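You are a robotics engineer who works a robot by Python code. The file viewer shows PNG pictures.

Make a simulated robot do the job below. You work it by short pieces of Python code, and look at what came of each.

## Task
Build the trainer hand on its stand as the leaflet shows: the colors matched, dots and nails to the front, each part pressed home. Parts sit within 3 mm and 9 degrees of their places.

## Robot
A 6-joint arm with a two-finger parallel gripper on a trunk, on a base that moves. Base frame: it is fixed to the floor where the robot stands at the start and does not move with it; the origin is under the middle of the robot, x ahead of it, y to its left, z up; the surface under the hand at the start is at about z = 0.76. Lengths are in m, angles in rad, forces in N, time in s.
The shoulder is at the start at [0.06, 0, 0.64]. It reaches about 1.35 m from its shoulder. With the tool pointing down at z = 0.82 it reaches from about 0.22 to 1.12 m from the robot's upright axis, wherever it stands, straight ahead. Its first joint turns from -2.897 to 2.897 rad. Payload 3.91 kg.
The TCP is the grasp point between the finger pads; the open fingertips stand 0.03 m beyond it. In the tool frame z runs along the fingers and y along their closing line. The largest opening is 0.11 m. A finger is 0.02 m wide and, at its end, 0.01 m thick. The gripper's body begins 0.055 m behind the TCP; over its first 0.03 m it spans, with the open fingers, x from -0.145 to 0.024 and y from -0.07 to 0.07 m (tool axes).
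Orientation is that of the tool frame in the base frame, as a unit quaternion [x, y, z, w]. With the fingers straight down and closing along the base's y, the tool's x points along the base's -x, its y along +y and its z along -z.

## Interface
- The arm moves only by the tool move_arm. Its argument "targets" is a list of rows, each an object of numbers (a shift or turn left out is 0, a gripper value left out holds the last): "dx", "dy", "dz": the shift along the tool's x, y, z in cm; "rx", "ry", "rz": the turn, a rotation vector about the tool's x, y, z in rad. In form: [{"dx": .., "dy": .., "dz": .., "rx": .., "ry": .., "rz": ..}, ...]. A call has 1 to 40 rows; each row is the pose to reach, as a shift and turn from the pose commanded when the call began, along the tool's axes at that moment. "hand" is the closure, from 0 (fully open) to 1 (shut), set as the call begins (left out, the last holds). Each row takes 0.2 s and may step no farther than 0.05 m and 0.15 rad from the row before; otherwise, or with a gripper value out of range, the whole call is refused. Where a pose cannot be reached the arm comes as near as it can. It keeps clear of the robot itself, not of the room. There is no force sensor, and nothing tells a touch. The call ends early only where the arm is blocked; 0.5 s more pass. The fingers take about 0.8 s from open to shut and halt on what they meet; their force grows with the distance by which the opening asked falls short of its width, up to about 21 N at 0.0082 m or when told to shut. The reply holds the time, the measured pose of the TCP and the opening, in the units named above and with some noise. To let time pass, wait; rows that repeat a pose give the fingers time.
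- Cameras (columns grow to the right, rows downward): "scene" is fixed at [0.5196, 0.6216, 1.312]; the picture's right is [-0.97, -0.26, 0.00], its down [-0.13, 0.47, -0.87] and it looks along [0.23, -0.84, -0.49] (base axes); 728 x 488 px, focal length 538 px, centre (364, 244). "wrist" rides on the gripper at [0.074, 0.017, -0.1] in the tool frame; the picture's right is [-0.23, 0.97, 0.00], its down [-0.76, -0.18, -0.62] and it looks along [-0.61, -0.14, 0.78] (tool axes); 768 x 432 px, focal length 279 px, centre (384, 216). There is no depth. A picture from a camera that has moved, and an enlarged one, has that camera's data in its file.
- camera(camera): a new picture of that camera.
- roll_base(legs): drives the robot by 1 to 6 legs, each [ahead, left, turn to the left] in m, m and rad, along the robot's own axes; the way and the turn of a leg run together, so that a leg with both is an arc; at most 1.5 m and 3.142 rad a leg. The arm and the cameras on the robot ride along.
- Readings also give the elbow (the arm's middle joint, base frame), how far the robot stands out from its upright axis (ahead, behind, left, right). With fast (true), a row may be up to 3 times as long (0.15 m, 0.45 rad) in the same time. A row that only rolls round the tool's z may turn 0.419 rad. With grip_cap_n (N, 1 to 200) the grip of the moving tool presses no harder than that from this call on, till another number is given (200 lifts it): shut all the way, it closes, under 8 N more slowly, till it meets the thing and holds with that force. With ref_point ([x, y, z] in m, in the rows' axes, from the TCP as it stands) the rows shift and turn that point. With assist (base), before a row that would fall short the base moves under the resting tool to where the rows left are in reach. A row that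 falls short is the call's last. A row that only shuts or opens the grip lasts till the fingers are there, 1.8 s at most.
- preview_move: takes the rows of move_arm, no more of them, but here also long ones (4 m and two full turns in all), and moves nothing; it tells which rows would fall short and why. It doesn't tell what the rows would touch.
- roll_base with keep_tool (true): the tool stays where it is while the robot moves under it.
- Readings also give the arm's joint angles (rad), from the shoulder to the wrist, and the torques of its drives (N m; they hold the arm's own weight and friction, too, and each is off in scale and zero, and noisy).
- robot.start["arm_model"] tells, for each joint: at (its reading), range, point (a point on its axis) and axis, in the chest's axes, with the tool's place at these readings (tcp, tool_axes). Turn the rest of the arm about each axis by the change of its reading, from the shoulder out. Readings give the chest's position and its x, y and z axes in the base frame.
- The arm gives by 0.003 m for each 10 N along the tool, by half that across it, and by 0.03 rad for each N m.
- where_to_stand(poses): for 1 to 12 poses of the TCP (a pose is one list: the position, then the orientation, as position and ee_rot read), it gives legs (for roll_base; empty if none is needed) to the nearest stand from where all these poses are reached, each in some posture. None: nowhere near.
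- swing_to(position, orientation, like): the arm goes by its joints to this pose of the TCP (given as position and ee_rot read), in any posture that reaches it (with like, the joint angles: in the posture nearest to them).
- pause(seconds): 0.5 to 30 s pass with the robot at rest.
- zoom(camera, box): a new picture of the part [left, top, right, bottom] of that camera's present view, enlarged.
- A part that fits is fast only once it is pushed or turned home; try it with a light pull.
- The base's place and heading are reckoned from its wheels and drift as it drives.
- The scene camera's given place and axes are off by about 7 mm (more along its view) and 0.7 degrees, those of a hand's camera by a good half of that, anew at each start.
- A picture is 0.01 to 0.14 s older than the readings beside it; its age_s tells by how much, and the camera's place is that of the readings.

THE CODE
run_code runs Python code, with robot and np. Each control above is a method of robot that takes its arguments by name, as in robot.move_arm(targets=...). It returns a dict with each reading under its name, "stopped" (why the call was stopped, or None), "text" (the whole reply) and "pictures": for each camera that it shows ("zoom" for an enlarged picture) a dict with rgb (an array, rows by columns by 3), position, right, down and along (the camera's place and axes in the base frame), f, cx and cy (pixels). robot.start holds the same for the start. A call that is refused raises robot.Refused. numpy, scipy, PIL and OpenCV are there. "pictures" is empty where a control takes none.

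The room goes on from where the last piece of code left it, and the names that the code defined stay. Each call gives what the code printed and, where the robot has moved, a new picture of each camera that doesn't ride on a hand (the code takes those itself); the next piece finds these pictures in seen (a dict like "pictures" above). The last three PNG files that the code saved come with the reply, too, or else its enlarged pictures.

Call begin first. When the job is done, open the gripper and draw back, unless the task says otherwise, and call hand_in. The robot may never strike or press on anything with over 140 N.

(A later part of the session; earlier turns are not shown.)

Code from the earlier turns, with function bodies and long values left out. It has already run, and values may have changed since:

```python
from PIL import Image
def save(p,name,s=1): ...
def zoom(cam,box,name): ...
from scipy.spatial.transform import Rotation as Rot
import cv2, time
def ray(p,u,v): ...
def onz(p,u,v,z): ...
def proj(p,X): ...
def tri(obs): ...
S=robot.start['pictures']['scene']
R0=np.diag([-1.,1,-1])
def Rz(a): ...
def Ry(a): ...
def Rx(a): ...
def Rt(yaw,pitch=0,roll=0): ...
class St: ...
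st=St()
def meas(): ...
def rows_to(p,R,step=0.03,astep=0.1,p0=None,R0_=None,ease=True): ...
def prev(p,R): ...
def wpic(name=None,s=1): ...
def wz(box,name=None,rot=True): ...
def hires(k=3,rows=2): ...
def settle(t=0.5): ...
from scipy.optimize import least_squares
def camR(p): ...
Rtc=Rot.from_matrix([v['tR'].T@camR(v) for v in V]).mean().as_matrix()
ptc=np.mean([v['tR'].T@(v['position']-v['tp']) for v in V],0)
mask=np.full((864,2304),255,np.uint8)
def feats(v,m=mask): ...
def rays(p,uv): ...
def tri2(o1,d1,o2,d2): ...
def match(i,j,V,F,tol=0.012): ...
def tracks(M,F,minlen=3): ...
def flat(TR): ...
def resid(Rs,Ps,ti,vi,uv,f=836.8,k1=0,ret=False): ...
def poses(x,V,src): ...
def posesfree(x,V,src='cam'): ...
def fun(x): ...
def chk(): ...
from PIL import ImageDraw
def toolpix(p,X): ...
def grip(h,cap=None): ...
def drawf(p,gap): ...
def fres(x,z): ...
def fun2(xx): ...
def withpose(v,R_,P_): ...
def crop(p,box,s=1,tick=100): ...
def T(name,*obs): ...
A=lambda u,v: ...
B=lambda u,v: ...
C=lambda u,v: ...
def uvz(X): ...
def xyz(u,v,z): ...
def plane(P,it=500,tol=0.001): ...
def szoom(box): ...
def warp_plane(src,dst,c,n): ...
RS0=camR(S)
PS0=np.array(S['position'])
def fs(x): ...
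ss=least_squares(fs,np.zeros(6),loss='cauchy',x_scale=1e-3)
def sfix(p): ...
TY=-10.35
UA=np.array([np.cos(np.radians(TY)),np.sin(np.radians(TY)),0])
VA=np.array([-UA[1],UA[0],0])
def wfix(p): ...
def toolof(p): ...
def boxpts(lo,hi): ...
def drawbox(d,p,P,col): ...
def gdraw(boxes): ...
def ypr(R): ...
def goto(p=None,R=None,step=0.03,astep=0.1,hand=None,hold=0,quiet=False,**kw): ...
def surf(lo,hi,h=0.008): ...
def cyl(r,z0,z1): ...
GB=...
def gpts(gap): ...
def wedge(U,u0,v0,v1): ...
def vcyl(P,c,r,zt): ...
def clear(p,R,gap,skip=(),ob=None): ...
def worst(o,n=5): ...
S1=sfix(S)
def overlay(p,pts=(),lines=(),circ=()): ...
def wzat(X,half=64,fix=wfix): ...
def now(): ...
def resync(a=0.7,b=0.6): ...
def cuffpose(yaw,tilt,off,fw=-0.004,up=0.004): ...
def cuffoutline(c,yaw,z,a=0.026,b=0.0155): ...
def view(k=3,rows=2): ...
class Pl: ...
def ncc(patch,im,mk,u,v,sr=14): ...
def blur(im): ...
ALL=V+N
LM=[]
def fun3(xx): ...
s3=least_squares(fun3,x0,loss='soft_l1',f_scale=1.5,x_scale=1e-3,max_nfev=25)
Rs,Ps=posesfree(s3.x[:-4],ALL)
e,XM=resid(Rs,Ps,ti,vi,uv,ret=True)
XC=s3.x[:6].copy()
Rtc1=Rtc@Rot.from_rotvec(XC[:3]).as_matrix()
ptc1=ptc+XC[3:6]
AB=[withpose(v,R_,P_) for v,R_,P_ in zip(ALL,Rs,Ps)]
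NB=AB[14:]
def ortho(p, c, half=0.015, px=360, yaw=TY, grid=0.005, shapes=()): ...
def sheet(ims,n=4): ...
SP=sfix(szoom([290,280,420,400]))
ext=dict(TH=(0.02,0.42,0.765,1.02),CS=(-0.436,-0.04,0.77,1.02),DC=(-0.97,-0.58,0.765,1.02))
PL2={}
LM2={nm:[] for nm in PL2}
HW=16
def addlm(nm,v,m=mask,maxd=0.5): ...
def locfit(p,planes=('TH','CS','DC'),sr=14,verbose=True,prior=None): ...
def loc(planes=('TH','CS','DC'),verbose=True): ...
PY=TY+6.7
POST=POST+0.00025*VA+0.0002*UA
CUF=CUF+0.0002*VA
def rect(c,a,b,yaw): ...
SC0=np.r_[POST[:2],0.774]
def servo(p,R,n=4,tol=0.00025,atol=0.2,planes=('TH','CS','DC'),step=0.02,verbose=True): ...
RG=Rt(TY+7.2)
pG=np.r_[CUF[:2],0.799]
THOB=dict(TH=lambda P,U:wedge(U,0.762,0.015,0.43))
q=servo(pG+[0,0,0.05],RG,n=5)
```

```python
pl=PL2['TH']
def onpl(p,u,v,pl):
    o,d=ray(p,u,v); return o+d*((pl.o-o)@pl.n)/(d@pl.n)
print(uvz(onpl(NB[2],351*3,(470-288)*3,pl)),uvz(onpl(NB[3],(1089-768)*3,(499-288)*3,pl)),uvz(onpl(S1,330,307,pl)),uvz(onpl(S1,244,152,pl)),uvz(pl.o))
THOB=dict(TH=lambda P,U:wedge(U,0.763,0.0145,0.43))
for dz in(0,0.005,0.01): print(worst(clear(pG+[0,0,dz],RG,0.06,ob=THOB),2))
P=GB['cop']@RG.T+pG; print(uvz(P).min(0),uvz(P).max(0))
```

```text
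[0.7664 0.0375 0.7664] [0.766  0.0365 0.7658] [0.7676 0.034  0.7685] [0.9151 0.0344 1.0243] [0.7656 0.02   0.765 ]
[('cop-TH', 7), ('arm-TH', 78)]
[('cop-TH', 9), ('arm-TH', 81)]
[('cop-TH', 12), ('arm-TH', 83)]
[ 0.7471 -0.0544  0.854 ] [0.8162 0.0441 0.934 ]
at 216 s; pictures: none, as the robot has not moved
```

```python
THOB=dict(TH=lambda P,U:wedge(U,0.763,0.033,0.44))
pG=np.r_[CUF[:2],0.805]-0.002*UA; print(worst(clear(pG,RG,0.06,ob=THOB),2))
goto(pG,RG,step=0.008); grip(1,6); grip(1,200); settle()
q0=wfix(wz([320,135,448,207])); tG=now(); print(tG[0],ypr(tG[1]))
goto(pG+[0,0,0.04],step=0.01); goto(pG+[0,0,0.14]); settle()
q1=wfix(wz([320,135,448,207]))
save(np.vstack([overlay(q0,lines=[rect(CUF,.0163,.0123,TY+7.2)]),q1['rgb']]),'m.png'); wpic('w.png')
```

```text
[('cop-TH', 14), ('arm-TH', 86)]
t 217.5 pos [ 0.6457 -0.1401  0.8047] err mm [-1.5 -1.5 -0.3] rot err [ 0.    0.11 -0.06] gap 0.0553
gap 0.0373 None
gap 0.0373 None
[ 0.6464 -0.1395  0.8051] [-3.1518  0.3631 -0.1392]
t 221.6 pos [ 0.645  -0.1384  0.8447] err mm [-2.2  0.2 -0.3] rot err [-0.22  0.35  0.06] gap 0.0373
t 222.9 pos [ 0.6456 -0.1383  0.9435] err mm [-1.6  0.3 -1.5] rot err [-0.22  0.35  0.06] gap 0.0373
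at 223 s; pictures: scene, m.png, w.png
```

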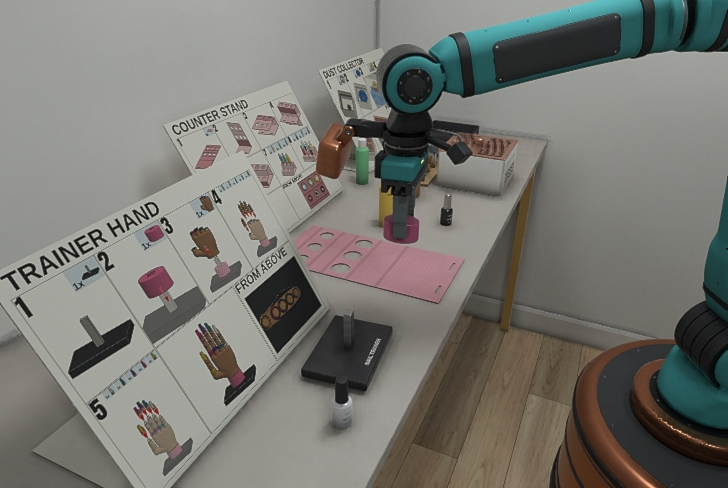

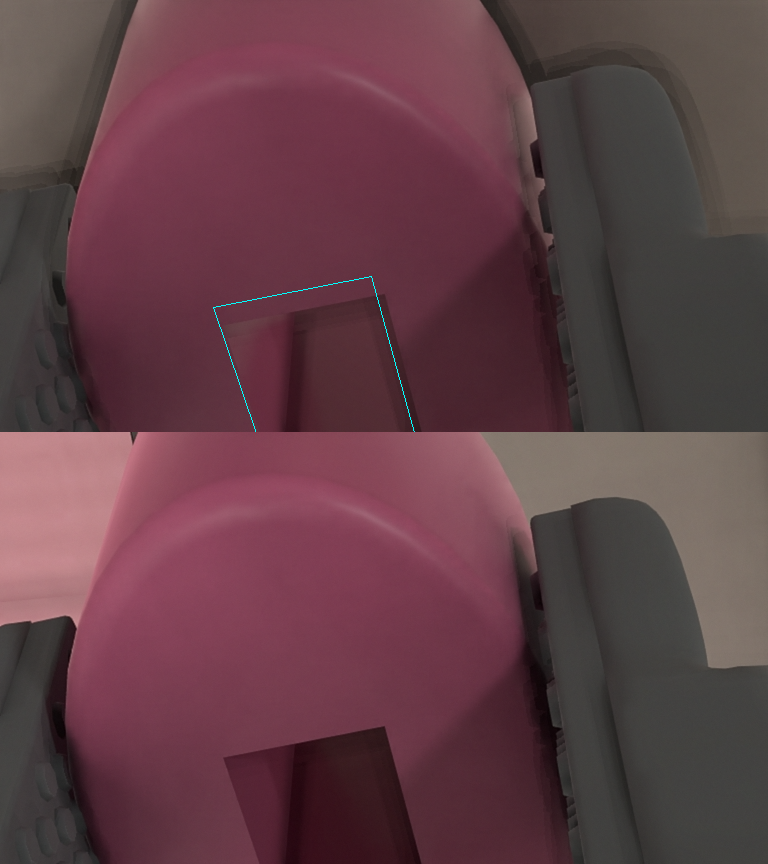

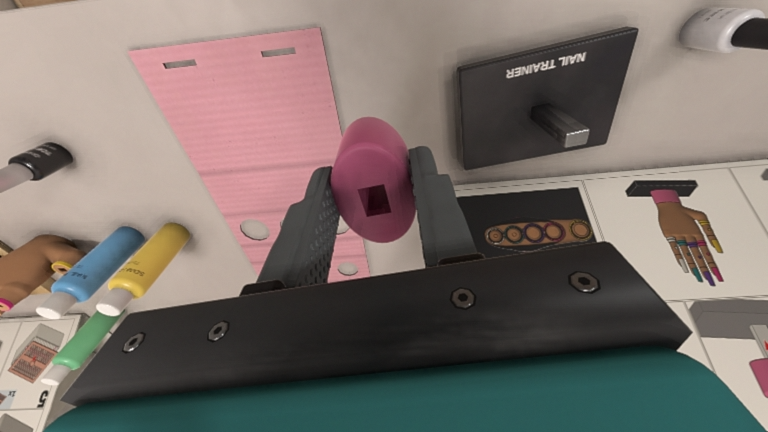

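```python
def inH(p): return withpose(p,R0@Rtc1,R0@ptc1)      # wrist picture, posed in the hand frame (z up, x toward the copper block)
def toH(p,T):                                       # world-posed picture -> hand frame, given the tool pose T
    A=R0@T[1].T; return withpose(p,A@camR(p),A@(np.array(p['position'])-T[0]))
def H2W(X,T): return T[0]+np.asarray(X)@(T[1]@R0).T
def szat(X,half=61):
    q=proj(S1,X); hh=half*488/728; u=min(max(q[0],half),728-half); v=min(max(q[1],hh),488-hh)
    return sfix(szoom([u-half,v-hh,u+half,v+hh]))
RI=Rt(PY-90)
goto([0.68,-0.06,0.94],Rt(-50))
q=servo(np.r_[POST[:2],0.90],RI,n=2)
hz=inH(wz([320,150,448,222])); sz=szat(POST+[0,0,0.025])
cH=np.array([0.003,0,-0.0098])
save(sheet([ortho(hz,cH,0.015,480,0,0.001*5,[rect(cH,.0163,.0123,0)]),ortho(toH(sz,q['T']),cH,0.015,480,0,0.005,[rect(cH,.0163,.0123,0)])],2),'m.png'); save(sz,'z.png')
```

```text
t 225.6 pos [ 0.6789 -0.0605  0.94  ] err mm [-1.1 -0.5  0. ] rot err [-0.16  0.2   0.1 ] gap 0.0373
loc {'TH': 50, 'CS': 0, 'DC': 0} res px 0.06 drot mrad [ 1.  -1.4  1.5] dpos mm [ 1.25 -0.66  0.35]
  servo err mm [-1.52  0.69 -1.02] deg [-0.1   0.32  0.07]
  servo err mm [-0.11 -0.58  0.44] deg [ 0.01 -0.12  0.11]
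at 229 s; pictures: scene, m.png, z.png
```

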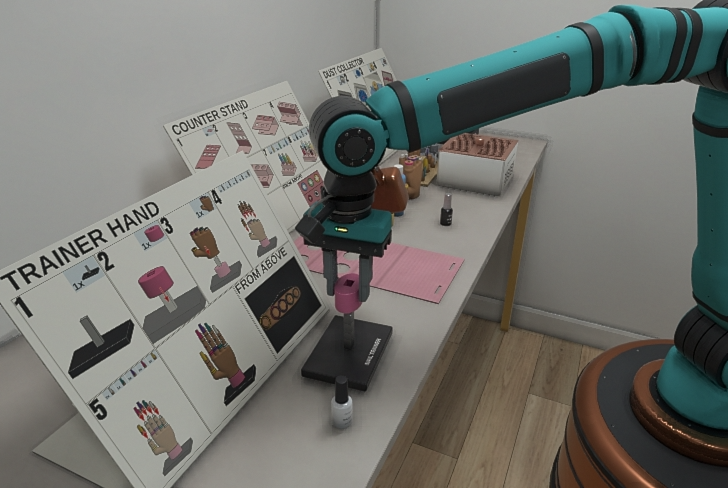

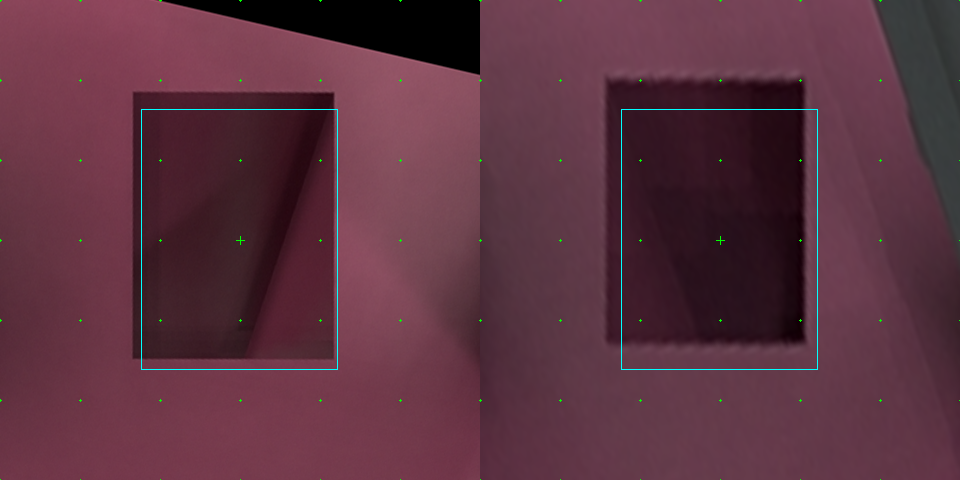

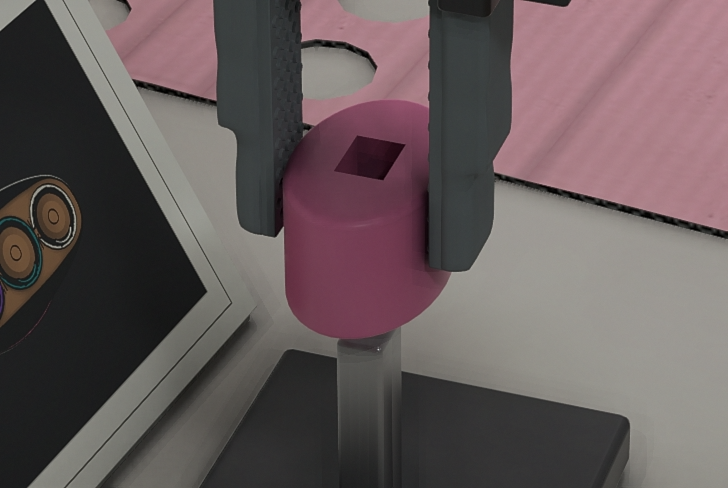

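```python
obs=[]
for box in([200,150,340,244],[200,240,340,334],[130,330,270,424],[100,220,240,314],[160,90,300,184],[240,120,380,214],[310,55,450,149]):
    p=sfix(szoom(box))
    for nm,pl in PL2.items():
        im,mk=pl.rect(p); im=blur(im)
        for l in LM2[nm]:
            qq=ncc(l['patch'],im,mk,*l['uv'],8)
            if qq is not None: obs.append(np.r_[l['X'],(proj(p,pl.X(qq)[0])-[p['cx'],p['cy']])/p['f']])
obsS=np.array(obs); ss=least_squares(fs,ss.x,loss='cauchy',f_scale=0.3,x_scale=1e-3); print(len(obsS),ss.x,np.median(np.abs(ss.fun)))
old=proj(S1,POST); RS1=RS0@Rot.from_rotvec(ss.x[:3]).as_matrix(); PS1=PS0+ss.x[3:]; S1=sfix(S); print(proj(S1,POST)-old)
p0=st.p.copy(); R_0=st.R.copy()
for k in range(1,9):
    goto(p0+[0.0003*k,0,0],R_0,quiet=True); q=loc(('TH',),False); print(round(0.3*k,1),np.round(1e3*(q['T'][0]-p0),2),np.round(np.degrees(Rot.from_matrix(q['T'][1]@R_0.T).as_rotvec()),2),st.r['joint angles'])
for k in range(7,-1,-1):
    goto(p0+[0.0003*k,0,0],R_0,quiet=True); q=loc(('TH',),False); print(round(0.3*k,1),np.round(1e3*(q['T'][0]-p0),2),np.round(np.degrees(Rot.from_matrix(q['T'][1]@R_0.T).as_rotvec()),2),st.r['joint angles'])
save(q,'w.png',0.5)
```

```text
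528 [ 0.0085  0.0109 -0.0005 -0.0025 -0.004  -0.0018] 0.11623438629789623
[ 0.1931 -0.0068]
0.3 [-0.01 -0.    0.01] [0. 0. 0.] [-0.504, 0.278, 0.0, 1.539, -0.002, 1.319, 2.135]
0.6 [ 1.2  -0.02  0.19] [-0.03  0.   -0.03] [-0.503, 0.279, 0.0, 1.536, -0.002, 1.321, 2.133]
0.9 [ 1.2  -0.01  0.18] [-0.03  0.01 -0.03] [-0.503, 0.279, 0.0, 1.536, -0.002, 1.321, 2.133]
1.2 [ 1.45 -0.38  0.41] [-0.04  0.01 -0.04] [-0.503, 0.279, 0.0, 1.536, -0.002, 1.321, 2.133]
1.5 [ 1.44 -0.38  0.4 ] [-0.03  0.01 -0.03] [-0.503, 0.279, 0.0, 1.536, -0.002, 1.321, 2.133]
1.8 [ 1.45 -0.4   0.43] [-0.02  0.01 -0.03] [-0.503, 0.279, 0.0, 1.536, -0.002, 1.321, 2.133]
2.1 [ 2.57  0.01 -0.17] [-0.01  0.01 -0.02] [-0.503, 0.281, 0.0, 1.534, -0.002, 1.321, 2.133]
2.4 [ 2.8  -0.3   0.03] [-0.01  0.01 -0.01] [-0.503, 0.281, 0.0, 1.534, -0.002, 1.321, 2.133]
2.1 [ 2.8  -0.3   0.02] [-0.    0.01 -0.01] [-0.503, 0.281, 0.0, 1.534, -0.002, 1.321, 2.133]
1.8 [ 2.8  -0.3   0.02] [-0.    0.01 -0.01] [-0.503, 0.281, 0.0, 1.534, -0.002, 1.321, 2.133]
1.5 [ 2.02 -0.98  0.26] [ 0.02 -0.    0.01] [-0.501, 0.279, 0.0, 1.536, -0.002, 1.321, 2.133]
1.2 [ 1.01 -0.53  0.42] [-0.03 -0.02 -0.01] [-0.503, 0.278, 0.0, 1.538, -0.002, 1.321, 2.133]
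0.9 [ 1.01 -0.56  0.42] [-0.02 -0.02  0.  ] [-0.503, 0.278, 0.0, 1.538, -0.002, 1.321, 2.133]
0.6 [1.   0.05 0.65] [-0.    0.01 -0.01] [-0.503, 0.279, 0.0, 1.536, -0.002, 1.321, 2.135]
0.3 [0.44 0.07 0.17] [-0.04 -0.01 -0.03] [-0.504, 0.278, 0.0, 1.538, -0.002, 1.321, 2.135]
0.0 [0.42 0.11 0.19] [-0.04 -0.01 -0.03] [-0.504, 0.278, 0.0, 1.538, -0.002, 1.321, 2.135]
at 243 s; pictures: scene, w.png
```

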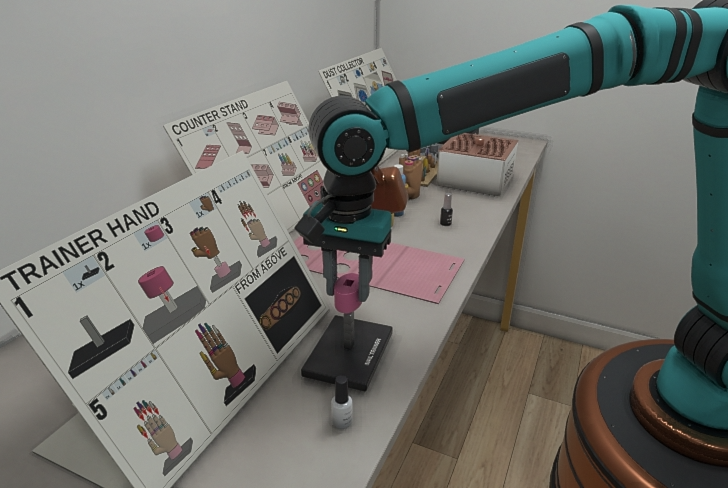

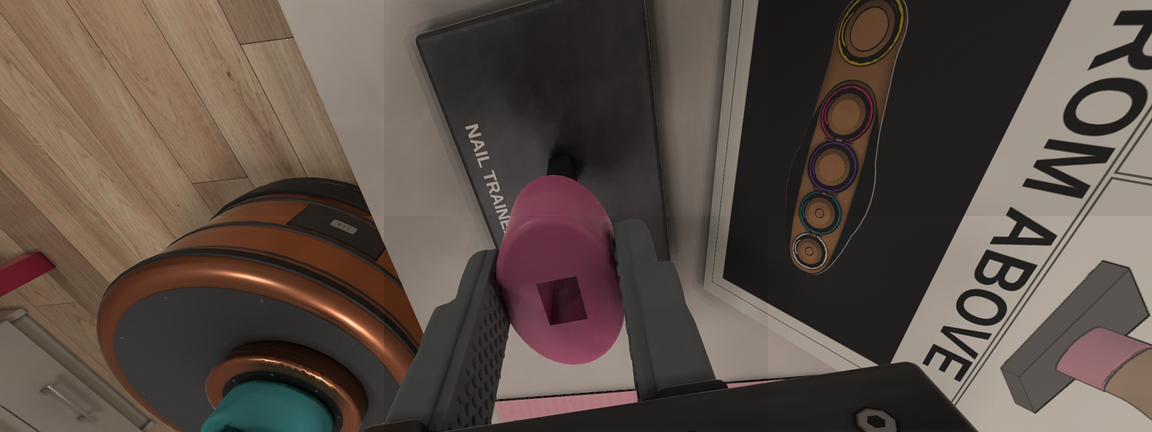

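```python
def hover(p,R,n=8,tol=0.00025,planes=('TH',),step=0.008,ztol=0.0008):
    p=np.array(p,float); goto(p,R,step=step,quiet=True)
    for i in range(n):
        q=loc(planes,False); st.q=q; tp,tR=q['T']
        e=tp-p; rv=Rot.from_matrix(tR@R.T).as_rotvec()
        print('  hover err mm',np.round(e*1e3,2),'deg',np.round(np.degrees(rv),2))
        if (np.linalg.norm(e[:2])<tol and abs(e[2])<ztol and np.abs(rv).max()<0.006) or i==n-1: break
        g=0.9 if np.linalg.norm(e)>0.0012 else 0.6
        st.p=st.p+g*e; st.R=Rot.from_rotvec(0.5*rv).as_matrix()@st.R; goto(p,R,quiet=True)
    return q
def down(dz,step=0.001,planes=('TH',),d=(0,0)):
    goto(st.p+[d[0],d[1],-dz],step=step,quiet=True); q=loc(planes,False); st.q=q; tp,tR=q['T']
    print('cmd z %.4f true-cmd mm'%st.p[2],np.round((tp-st.p)*1e3,2),'deg',np.round(np.degrees(Rot.from_matrix(tR@st.R.T).as_rotvec()),2),'tq',st.r['joint torques'],'gap',st.r['finger_gap']); return q
cH=np.array([0.0031,0.00055,-0.0086]); RI=Rt(PY-90,0.2)
cB=cH+[0.00012,0,-0.0353]
pI=POST-RI@R0@cB; print(pI)
hover(pI+[0,0,0.002],RI)
a0=szat(POST)['rgb']; b0=wz([320,110,448,182])['rgb']
down(0.003); down(0.002)
save(np.hstack([a0,szat(POST)['rgb']]),'m.png'); save(np.hstack([b0,wz([320,110,448,182])['rgb']]),'w.png')
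```

```text
[0.697  0.0039 0.8874]
  hover err mm [ 0.11 -0.16  0.25] deg [-0.21 -0.09  0.09]
cmd z 0.8864 true-cmd mm [ 0.2  -0.    0.52] deg [-0.23 -0.11  0.09] tq [-0.23, -35.0, 0.61, -27.1, -0.05, -0.1, 0.08] gap 0.0373
cmd z 0.8844 true-cmd mm [0.29 0.26 1.05] deg [-0.23 -0.13  0.1 ] tq [0.04, -34.9, 0.5, -27.48, -0.04, -0.11, 0.12] gap 0.0373
at 247 s; pictures: scene, m.png, w.png
```

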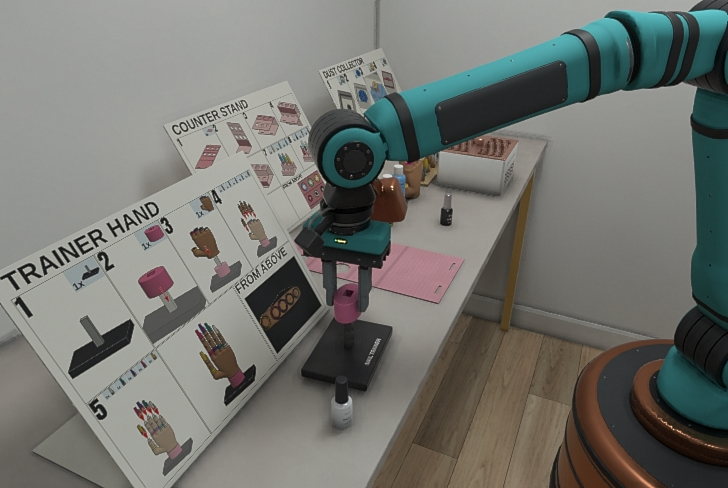

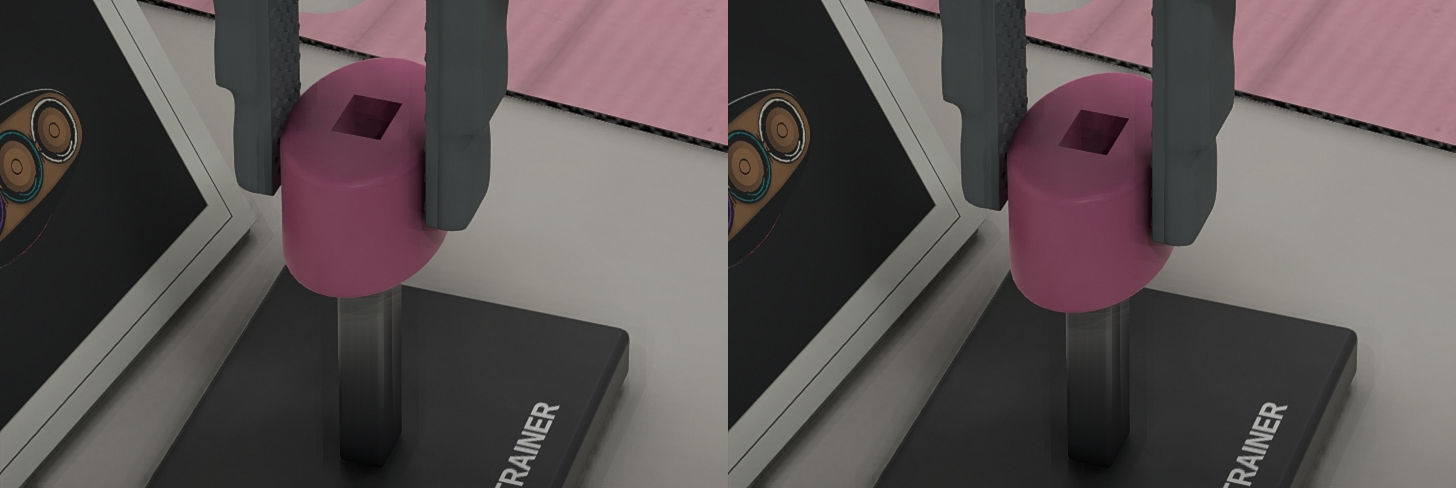

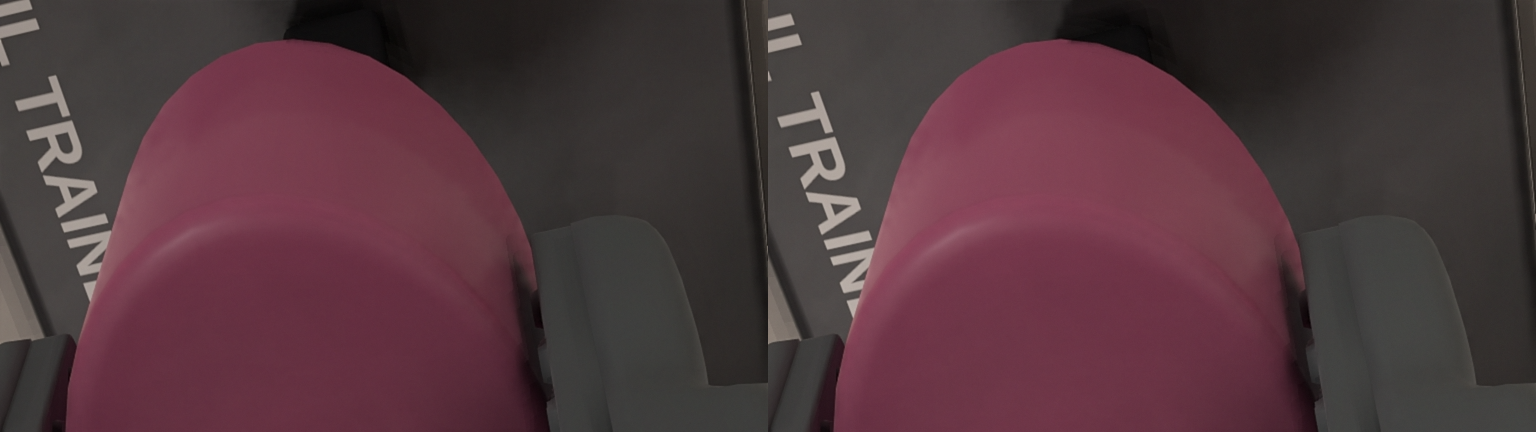

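```python
def lag(): return st.q['T'][0][2]-st.p[2]
for dz in(0.003,0.005,0.008,0.01,0.01,0.01,0.01):
    down(dz,0.002)
    if lag()>0.0025: break
save(szat(POST-[0,0,0.02]),'z.png'); save(st.q,'w.png',0.5)
```

```text
cmd z 0.8814 true-cmd mm [0.03 0.03 0.81] deg [-0.16  0.04  0.08] tq [1.32, -34.71, 0.41, -26.99, -0.39, -0.36, 0.03] gap 0.0373
cmd z 0.8764 true-cmd mm [0.17 0.01 0.49] deg [-0.17  0.2   0.09] tq [1.86, -33.69, 0.75, -27.68, -0.82, -1.02, 0.1] gap 0.0373
cmd z 0.8684 true-cmd mm [ 0.01 -0.08  0.95] deg [-0.05  0.02  0.1 ] tq [1.17, -34.38, 0.72, -26.55, -0.59, -0.18, 0.19] gap 0.0373
cmd z 0.8584 true-cmd mm [ 0.03 -0.06 -0.08] deg [ 0.01  0.04 -0.4 ] tq [1.71, -34.63, 0.56, -26.5, -0.63, 0.02, 0.11] gap 0.0373
cmd z 0.8484 true-cmd mm [ 0.01 -0.11  0.22] deg [ 0.03  0.05 -0.38] tq [1.65, -34.95, 0.42, -26.66, -0.58, -0.03, 0.05] gap 0.0373
cmd z 0.8384 true-cmd mm [ 0.02 -0.11  0.72] deg [ 0.04  0.04 -0.39] tq [1.95, -35.18, 0.1, -26.12, -0.44, 0.12, 0.1] gap 0.0373
cmd z 0.8284 true-cmd mm [0.26 0.07 0.25] deg [-0.07  0.24 -0.45] tq [1.93, -33.95, 0.97, -27.53, -0.67, -0.57, 0.18] gap 0.0373
at 260 s; pictures: scene, z.png, w.png
```

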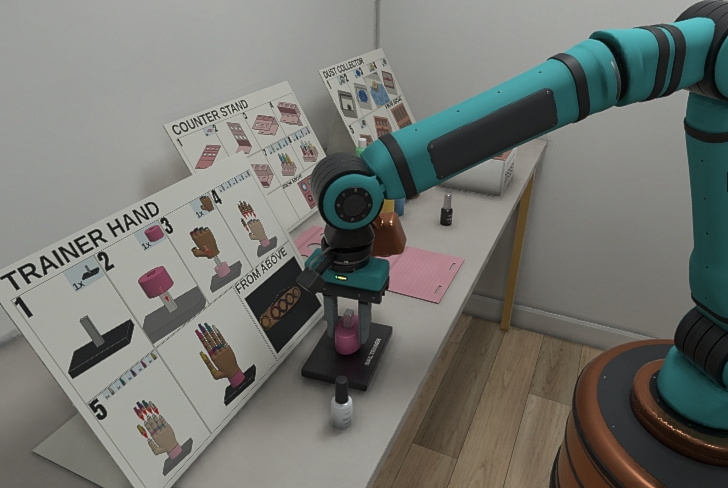

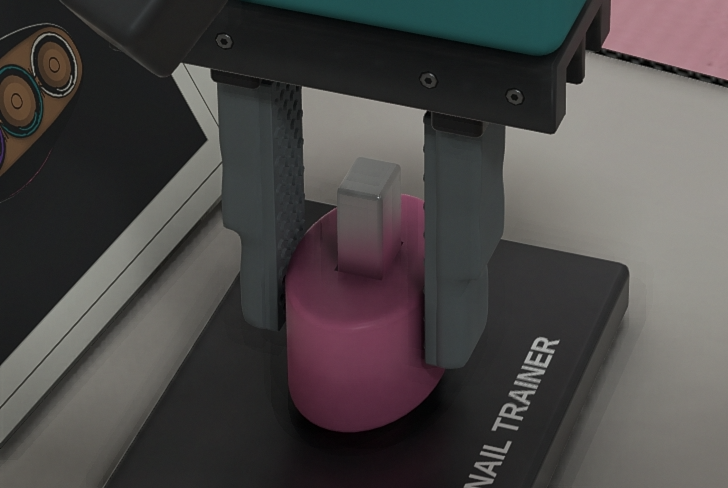

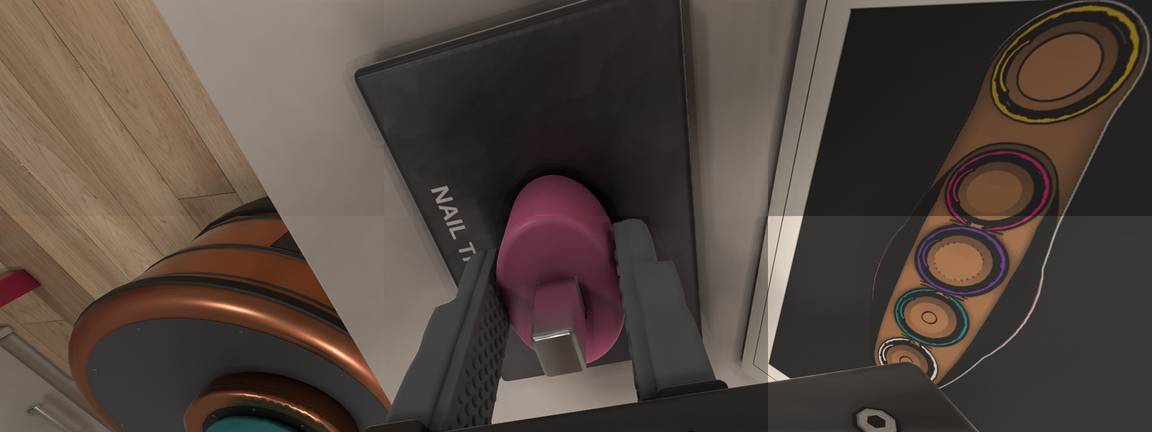

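```python
b0=wz([320,110,448,182])['rgb']
for dz in(0.002,0.002,0.0015,0.0015,0.0015,0.0015,0.0015,0.0015):
    down(dz,0.001); print('   true z %.4f'%st.q['T'][0][2])
    if lag()>0.005: break
save(szat(POST-[0,0,0.04]),'z.png'); save(np.hstack([b0,wz([320,110,448,182])['rgb']]),'w.png')
```

```text
cmd z 0.8264 true-cmd mm [0.08 0.07 0.78] deg [-0.08  0.08 -0.43] tq [0.66, -36.93, -0.05, -27.13, -0.54, -0.34, 0.17] gap 0.0373
   true z 0.8272
cmd z 0.8244 true-cmd mm [0.13 0.32 0.95] deg [-0.11  0.22 -0.37] tq [1.37, -34.79, 0.7, -27.26, -0.38, -0.63, 0.16] gap 0.0373
   true z 0.8254
cmd z 0.8229 true-cmd mm [0.03 0.37 0.94] deg [-0.17  0.02 -0.41] tq [-1.06, -35.13, -0.13, -25.69, -0.07, -0.3, 0.18] gap 0.0373
   true z 0.8239
cmd z 0.8214 true-cmd mm [-0.08  0.36  1.74] deg [-0.07  0.   -0.39] tq [-1.59, -33.79, 0.48, -25.29, 0.46, -0.27, 0.17] gap 0.0373
   true z 0.8232
cmd z 0.8199 true-cmd mm [-0.06  0.33  3.17] deg [ 0.03  0.03 -0.39] tq [-0.98, -31.29, 0.47, -23.1, 0.5, -0.2, 0.05] gap 0.0373
   true z 0.8231
cmd z 0.8184 true-cmd mm [-0.04  0.28  4.64] deg [ 0.11  0.07 -0.39] tq [-0.36, -28.39, 0.2, -18.91, -0.19, -0.32, 0.14] gap 0.0373
   true z 0.8231
cmd z 0.8169 true-cmd mm [-0.02  0.26  6.14] deg [ 0.12  0.08 -0.4 ] tq [0.82, -26.42, 0.73, -17.37, -0.29, -0.22, -0.01] gap 0.0373
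   true z 0.8231
at 268 s; pictures: scene, z.png, w.png
```

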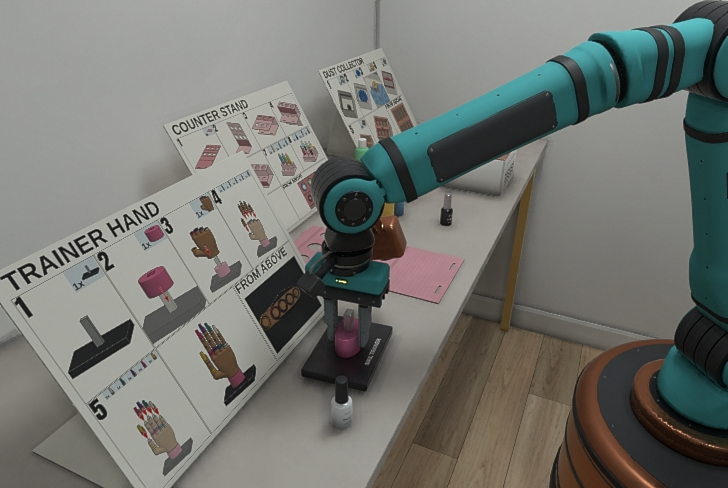

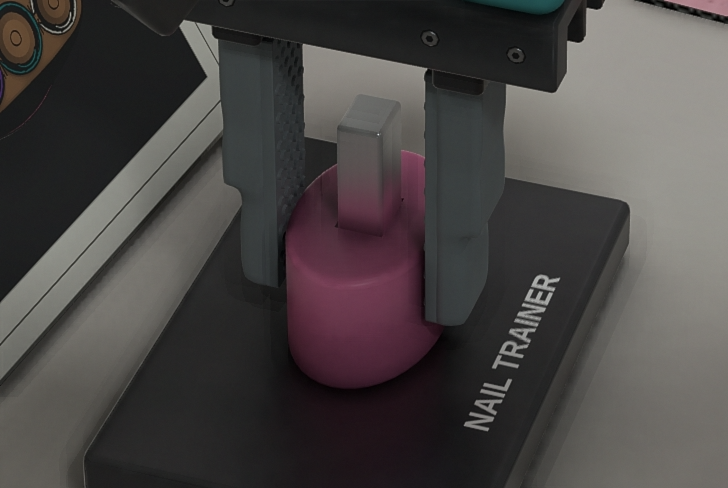

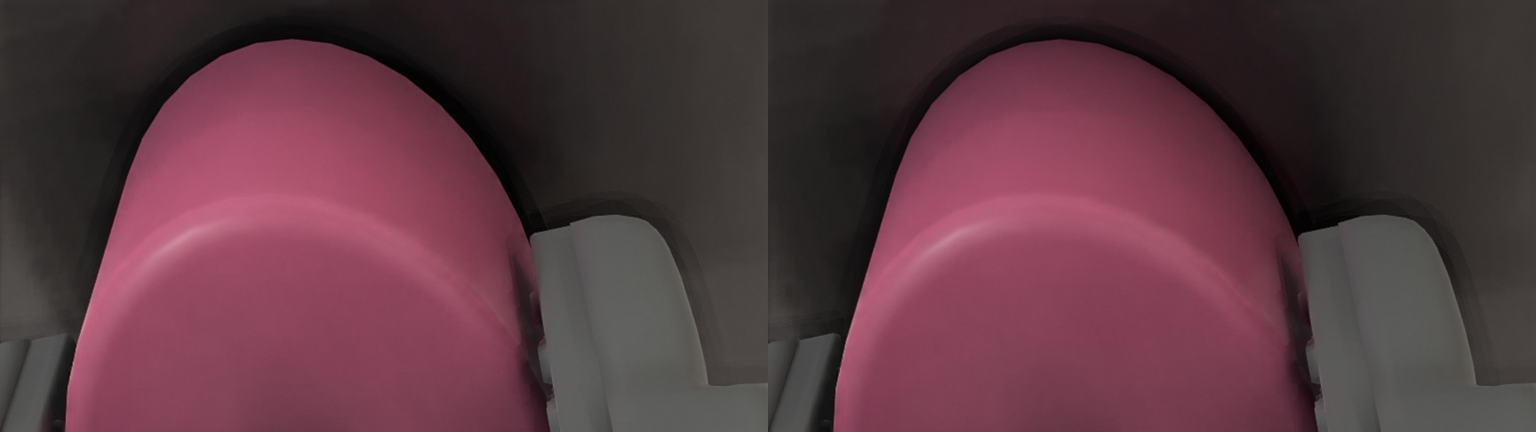

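```python
a0=szat(POST-[0,0,0.04])['rgb']
for dz in(-0.005,-0.001,-0.001,-0.001,-0.001):
    down(dz,0.002); print('   true z %.4f'%st.q['T'][0][2])
    if lag()<-0.0015: break
a1=szat(POST-[0,0,0.04])['rgb']; save(np.hstack([a0,a1]),'z.png')
```

```text
cmd z 0.8219 true-cmd mm [-0.01  0.33  1.17] deg [ 0.03  0.06 -0.39] tq [-1.33, -33.11, 0.8, -23.85, 0.29, -0.44, 0.15] gap 0.0373
   true z 0.8231
cmd z 0.8229 true-cmd mm [-0.02  0.3   0.18] deg [ 0.04  0.04 -0.38] tq [0.09, -34.48, 0.68, -24.42, -0.01, -0.09, 0.1] gap 0.0373
   true z 0.8231
cmd z 0.8239 true-cmd mm [ 0.02 -0.01 -0.88] deg [-0.06  0.01 -0.39] tq [0.27, -35.9, 0.48, -26.58, -0.28, -0.23, 0.14] gap 0.0373
   true z 0.8230
cmd z 0.8249 true-cmd mm [-0.03 -0.06 -0.34] deg [-0.04  0.1  -0.36] tq [0.4, -35.45, 0.28, -26.83, -0.13, -0.15, 0.05] gap 0.0373
   true z 0.8246
cmd z 0.8259 true-cmd mm [-0.05  0.47 -0.4 ] deg [-0.17 -0.03 -0.47] tq [0.11, -34.96, 0.91, -27.02, 0.04, 0.01, 0.1] gap 0.0373
   true z 0.8255
at 273 s; pictures: scene, z.png
```

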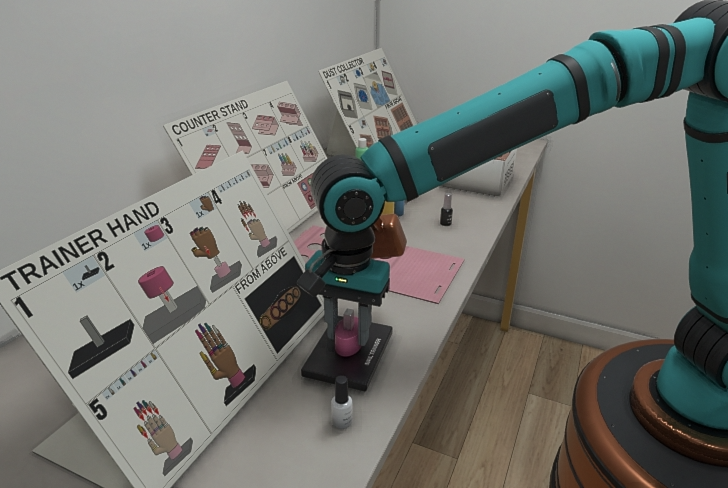

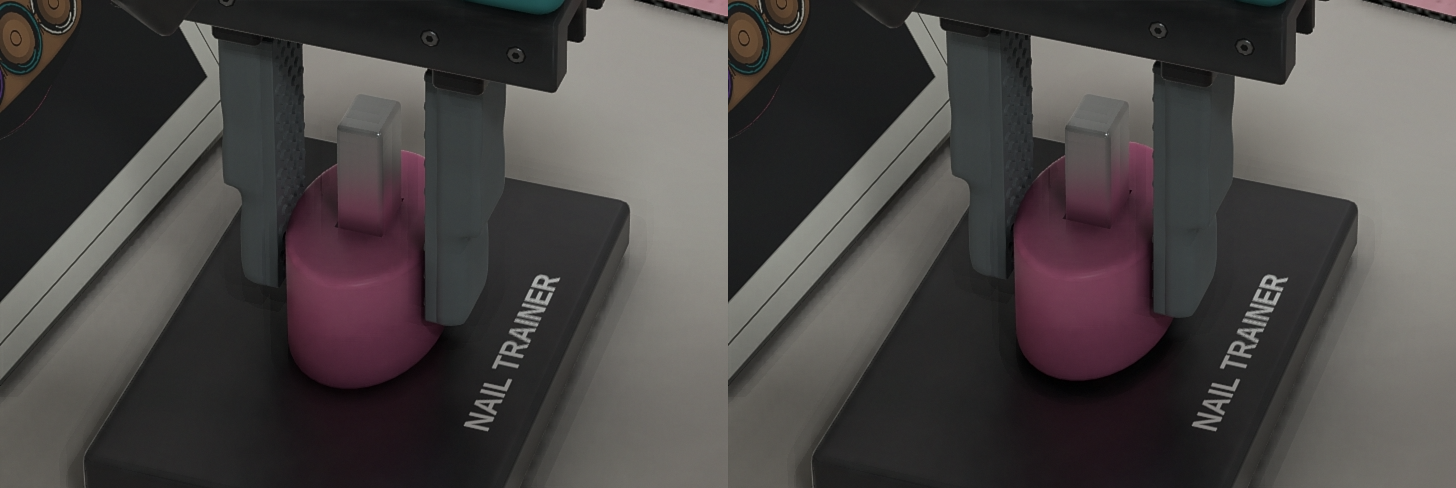

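```python
def sweep(views,c,half,zs,yaw=PY,px=200):
    out=[]
    for z in zs:
        ims=[cv2.cvtColor(ortho(v,np.r_[c[:2],z],half,px,yaw,0),cv2.COLOR_RGB2GRAY).astype(np.float32) for v in views]
        ims=[cv2.GaussianBlur(i,(0,0),1)-cv2.GaussianBlur(i,(0,0),8) for i in ims]; ims=[i/i.std() for i in ims]
        out.append(np.mean([(ims[i]*ims[j]).mean() for i in range(len(ims)) for j in range(i)]))
    k=int(np.argmax(out)); return zs[k],out[k]
PA=Rz(PY)[:,0]; PB=Rz(PY)[:,1]
print('label',sweep([NB[0],NB[2],NB[3],NB[4],NB[5],sfix(SP)],POST-0.038*PA,0.012,np.arange(0.775,0.784,0.0002)))
print('cuff top',sweep(NB[:4],CUF,0.012,np.arange(0.792,0.799,0.0002)))
print('plate corner',sweep([NB[0],NB[2],NB[3],NB[4]],POST+0.05*PA-0.07*PB,0.006,np.arange(0.772,0.784,0.0002)))
print('pink slot',sweep([NB[2],NB[3],AB[12],AB[13]],onz(NB[2],159*3,(363-288)*3,0.762),0.015,np.arange(0.756,0.768,0.0002)))
down(0.0025,0.001); 
for dz in(0.003,0.003,0.002,0.002):
    down(dz,0.001); print('   true z %.4f'%st.q['T'][0][2])
a1=szat(POST-[0,0,0.04])['rgb']; save(np.hstack([a0,a1]),'z.png');save(np.hstack([b0,wz([320,110,448,182])['rgb']]),'w.png')
```

```text
label (np.float64(0.7805999999999994), np.float32(0.953162))
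cuff top (np.float64(0.7961999999999996), np.float32(0.95269156))
plate corner (np.float64(0.7781999999999993), np.float32(0.8237204))
pink slot (np.float64(0.764999999999999), np.float32(0.9088393))
cmd z 0.8234 true-cmd mm [ 0.02 -0.   -0.42] deg [-0.06  0.   -0.42] tq [0.64, -35.18, 0.73, -26.6, -0.11, -0.07, 0.12] gap 0.0373
cmd z 0.8204 true-cmd mm [ 0.05 -0.09  2.51] deg [ 0.05  0.03 -0.4 ] tq [1.38, -32.99, -0.01, -23.77, -0.49, -0.02, 0.18] gap 0.0373
   true z 0.8229
cmd z 0.8174 true-cmd mm [ 0.12 -0.08  5.5 ] deg [ 0.03  0.08 -0.4 ] tq [2.05, -25.92, 0.38, -19.17, -0.87, -0.87, 0.05] gap 0.0373
   true z 0.8229
cmd z 0.8154 true-cmd mm [ 0.14 -0.07  7.48] deg [ 0.02  0.08 -0.39] tq [2.14, -24.63, 0.67, -18.19, -0.74, -0.96, 0.12] gap 0.0373
   true z 0.8229
cmd z 0.8134 true-cmd mm [0.12 0.01 9.47] deg [-0.06  0.06 -0.39] tq [-0.45, -22.3, 0.28, -15.02, 0.06, -1.17, 0.02] gap 0.0373
   true z 0.8229
at 280 s; pictures: scene, z.png, w.png
```

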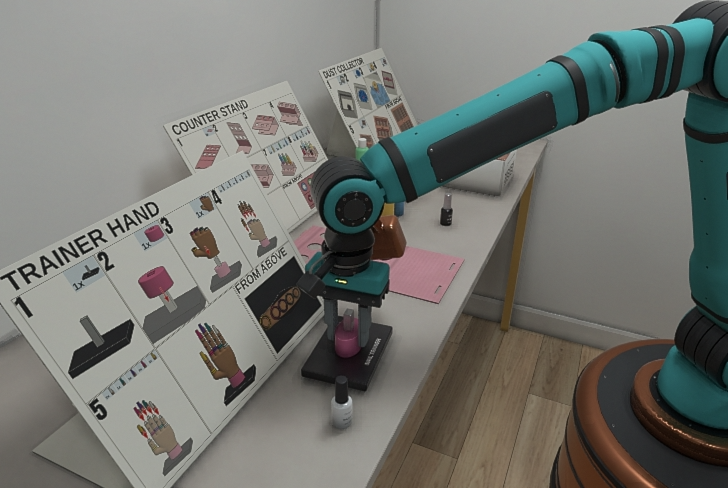

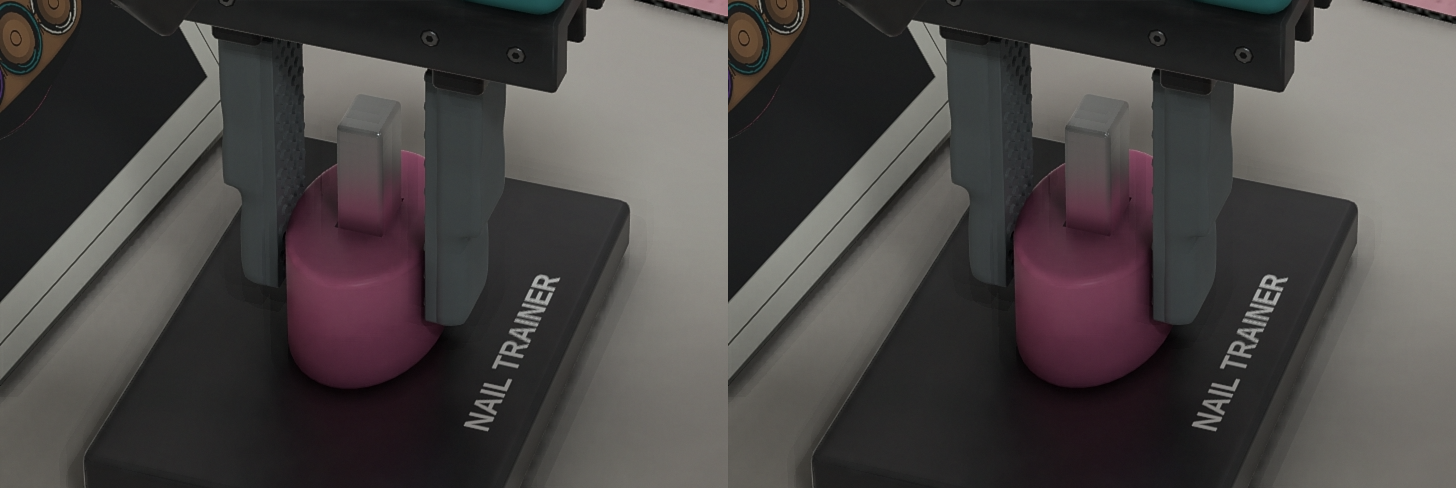

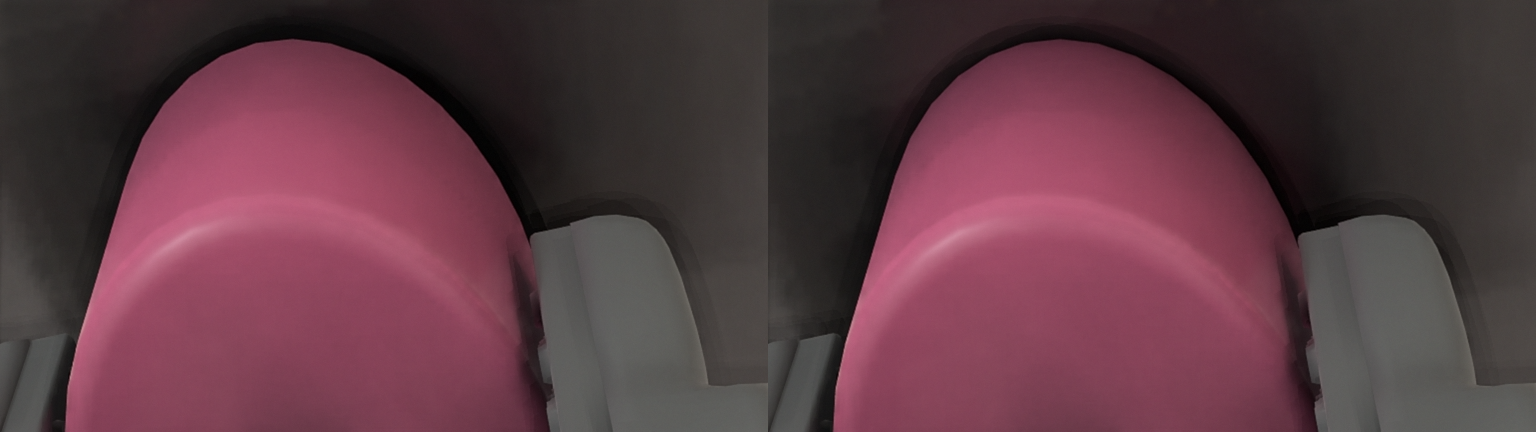

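```python
for dz in(-0.009,-0.0015,-0.001,-0.001):
    down(dz,0.003); print('   true z %.4f'%st.q['T'][0][2])
    if lag()<-0.0018: break
a1=szat(POST-[0,0,0.04])['rgb']; save(np.hstack([a0,a1]),'z.png')
```

```text
cmd z 0.8224 true-cmd mm [0.21 0.18 0.6 ] deg [-0.18  0.2  -0.41] tq [1.42, -34.87, 0.95, -28.45, -0.45, -0.86, 0.13] gap 0.0373
   true z 0.8230
cmd z 0.8239 true-cmd mm [ 0.11  0.   -0.17] deg [-0.08  0.06 -0.43] tq [1.49, -36.83, 0.41, -27.85, -0.61, -0.19, 0.23] gap 0.0373
   true z 0.8237
cmd z 0.8249 true-cmd mm [ 0.17  0.02 -0.41] deg [-0.1   0.15 -0.4 ] tq [1.95, -36.1, 0.45, -29.55, -0.71, -0.7, 0.19] gap 0.0373
   true z 0.8245
cmd z 0.8259 true-cmd mm [ 0.19  0.02 -0.98] deg [-0.11  0.17 -0.4 ] tq [2.01, -36.55, 1.11, -29.88, -0.81, -0.8, 0.05] gap 0.0373
   true z 0.8249
at 284 s; pictures: scene, z.png
```

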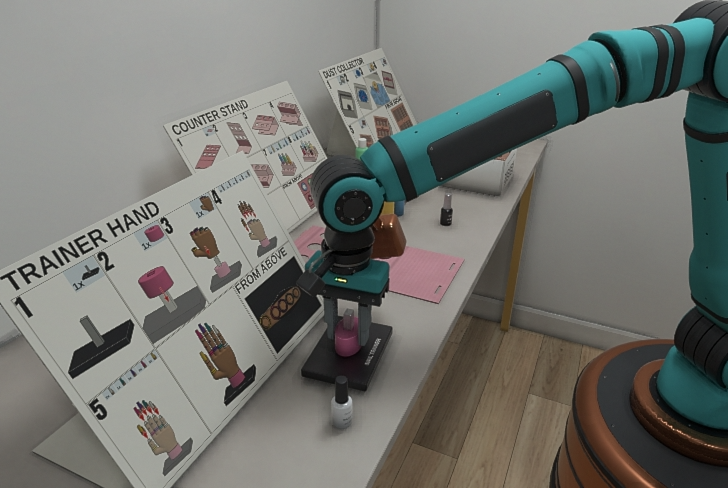

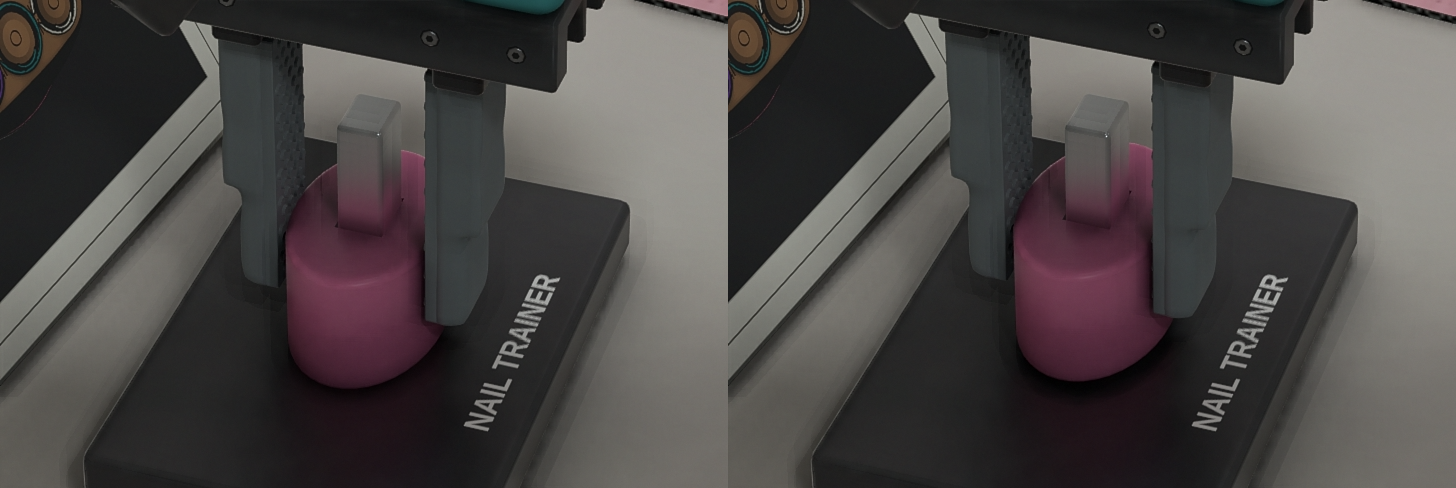

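```python
down(0.0085,0.002); print('   true z %.4f'%st.q['T'][0][2])
down(-0.004,0.002); grip(1-0.055/0.11,200)
goto(st.p+[0,0,0.07],step=0.015); goto(st.p+[-0.02,-0.05,0.12]); save(szat(POST-[0,0,0.04]),'z.png')
RV=[]
goto([0.70,-0.45,1.03],Rt(-100),hand=0)
for p,R in [([0.73,-0.66,0.98],Rt(-100)),([0.75,-0.77,0.97],Rt(-100)),([0.74,-0.77,0.97],Rt(-55)),([0.73,-0.76,0.97],Rt(-10)),([0.73,-0.64,0.98],Rt(-10)),([0.74,-0.72,0.98],Rt(40)),([0.74,-0.74,0.98],Rt(80))]:
    p=np.array(p); o=clear(p,R,0.11); assert min(o.values())>0.03,worst(o)
    goto(p,R,quiet=True); RV.append(loc(('CS','DC')))
save(np.vstack([np.hstack([cv2.resize(RV[min(i+j,6)]['rgb'],(768,288),interpolation=cv2.INTER_AREA) for j in (0,1)]) for i in range(0,8,2)]),'m.png')
```

```text
cmd z 0.8174 true-cmd mm [ 0.06 -0.06  5.45] deg [ 0.02 -0.01 -0.38] tq [1.07, -28.59, 0.28, -19.42, -0.54, -0.21, 0.07] gap 0.0373
   true z 0.8229
cmd z 0.8214 true-cmd mm [ 0.04 -0.06  1.5 ] deg [ 0.02  0.01 -0.4 ] tq [0.46, -33.11, 0.68, -24.17, -0.51, -0.11, 0.14] gap 0.0373
gap 0.0553 None
t 289.2 pos [0.6993 0.0027 0.891 ] err mm [ 2.3 -1.2 -0.4] rot err [-0.03  0.17 -0.4 ] gap 0.0553
t 290.6 pos [ 0.678  -0.0463  1.0115] err mm [ 1.  -0.2  0.1] rot err [-0.03  0.17 -0.32] gap 0.0553
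t 293.9 pos [ 0.6991 -0.4509  1.0306] err mm [-0.9 -0.9  0.6] rot err [-0.09 -0.07 -0.14] gap 0.1101
loc {'CS': 0, 'DC': 33} res px 0.07 drot mrad [ 1.4  0.5 -0.8] dpos mm [ 0.92 -1.75 -0.25]
loc {'CS': 0, 'DC': 78} res px 0.06 drot mrad [-0.6 -0.1 -0.6] dpos mm [ 1.4  -1.16 -0.27]
loc {'CS': 0, 'DC': 47} res px 0.03 drot mrad [-1.  -0.1  1.4] dpos mm [ 1.08 -0.22  0.47]
loc {'CS': 37, 'DC': 79} res px 0.03 drot mrad [ 1.5 -0.2 -1.1] dpos mm [-0.71  0.12  0.56]
loc {'CS': 19, 'DC': 47} res px 0.03 drot mrad [-0.   0.1 -0.4] dpos mm [-0.26 -0.39  0.16]
loc {'CS': 0, 'DC': 103} res px 0.05 drot mrad [-1.1 -0.1 -0.4] dpos mm [-0.54 -0.2   0.5 ]
loc {'CS': 3, 'DC': 70} res px 0.07 drot mrad [ 1.2  0.3 -0.2] dpos mm [-2.48 -1.44 -0.27]
at 311 s; pictures: scene, z.png, m.png
```

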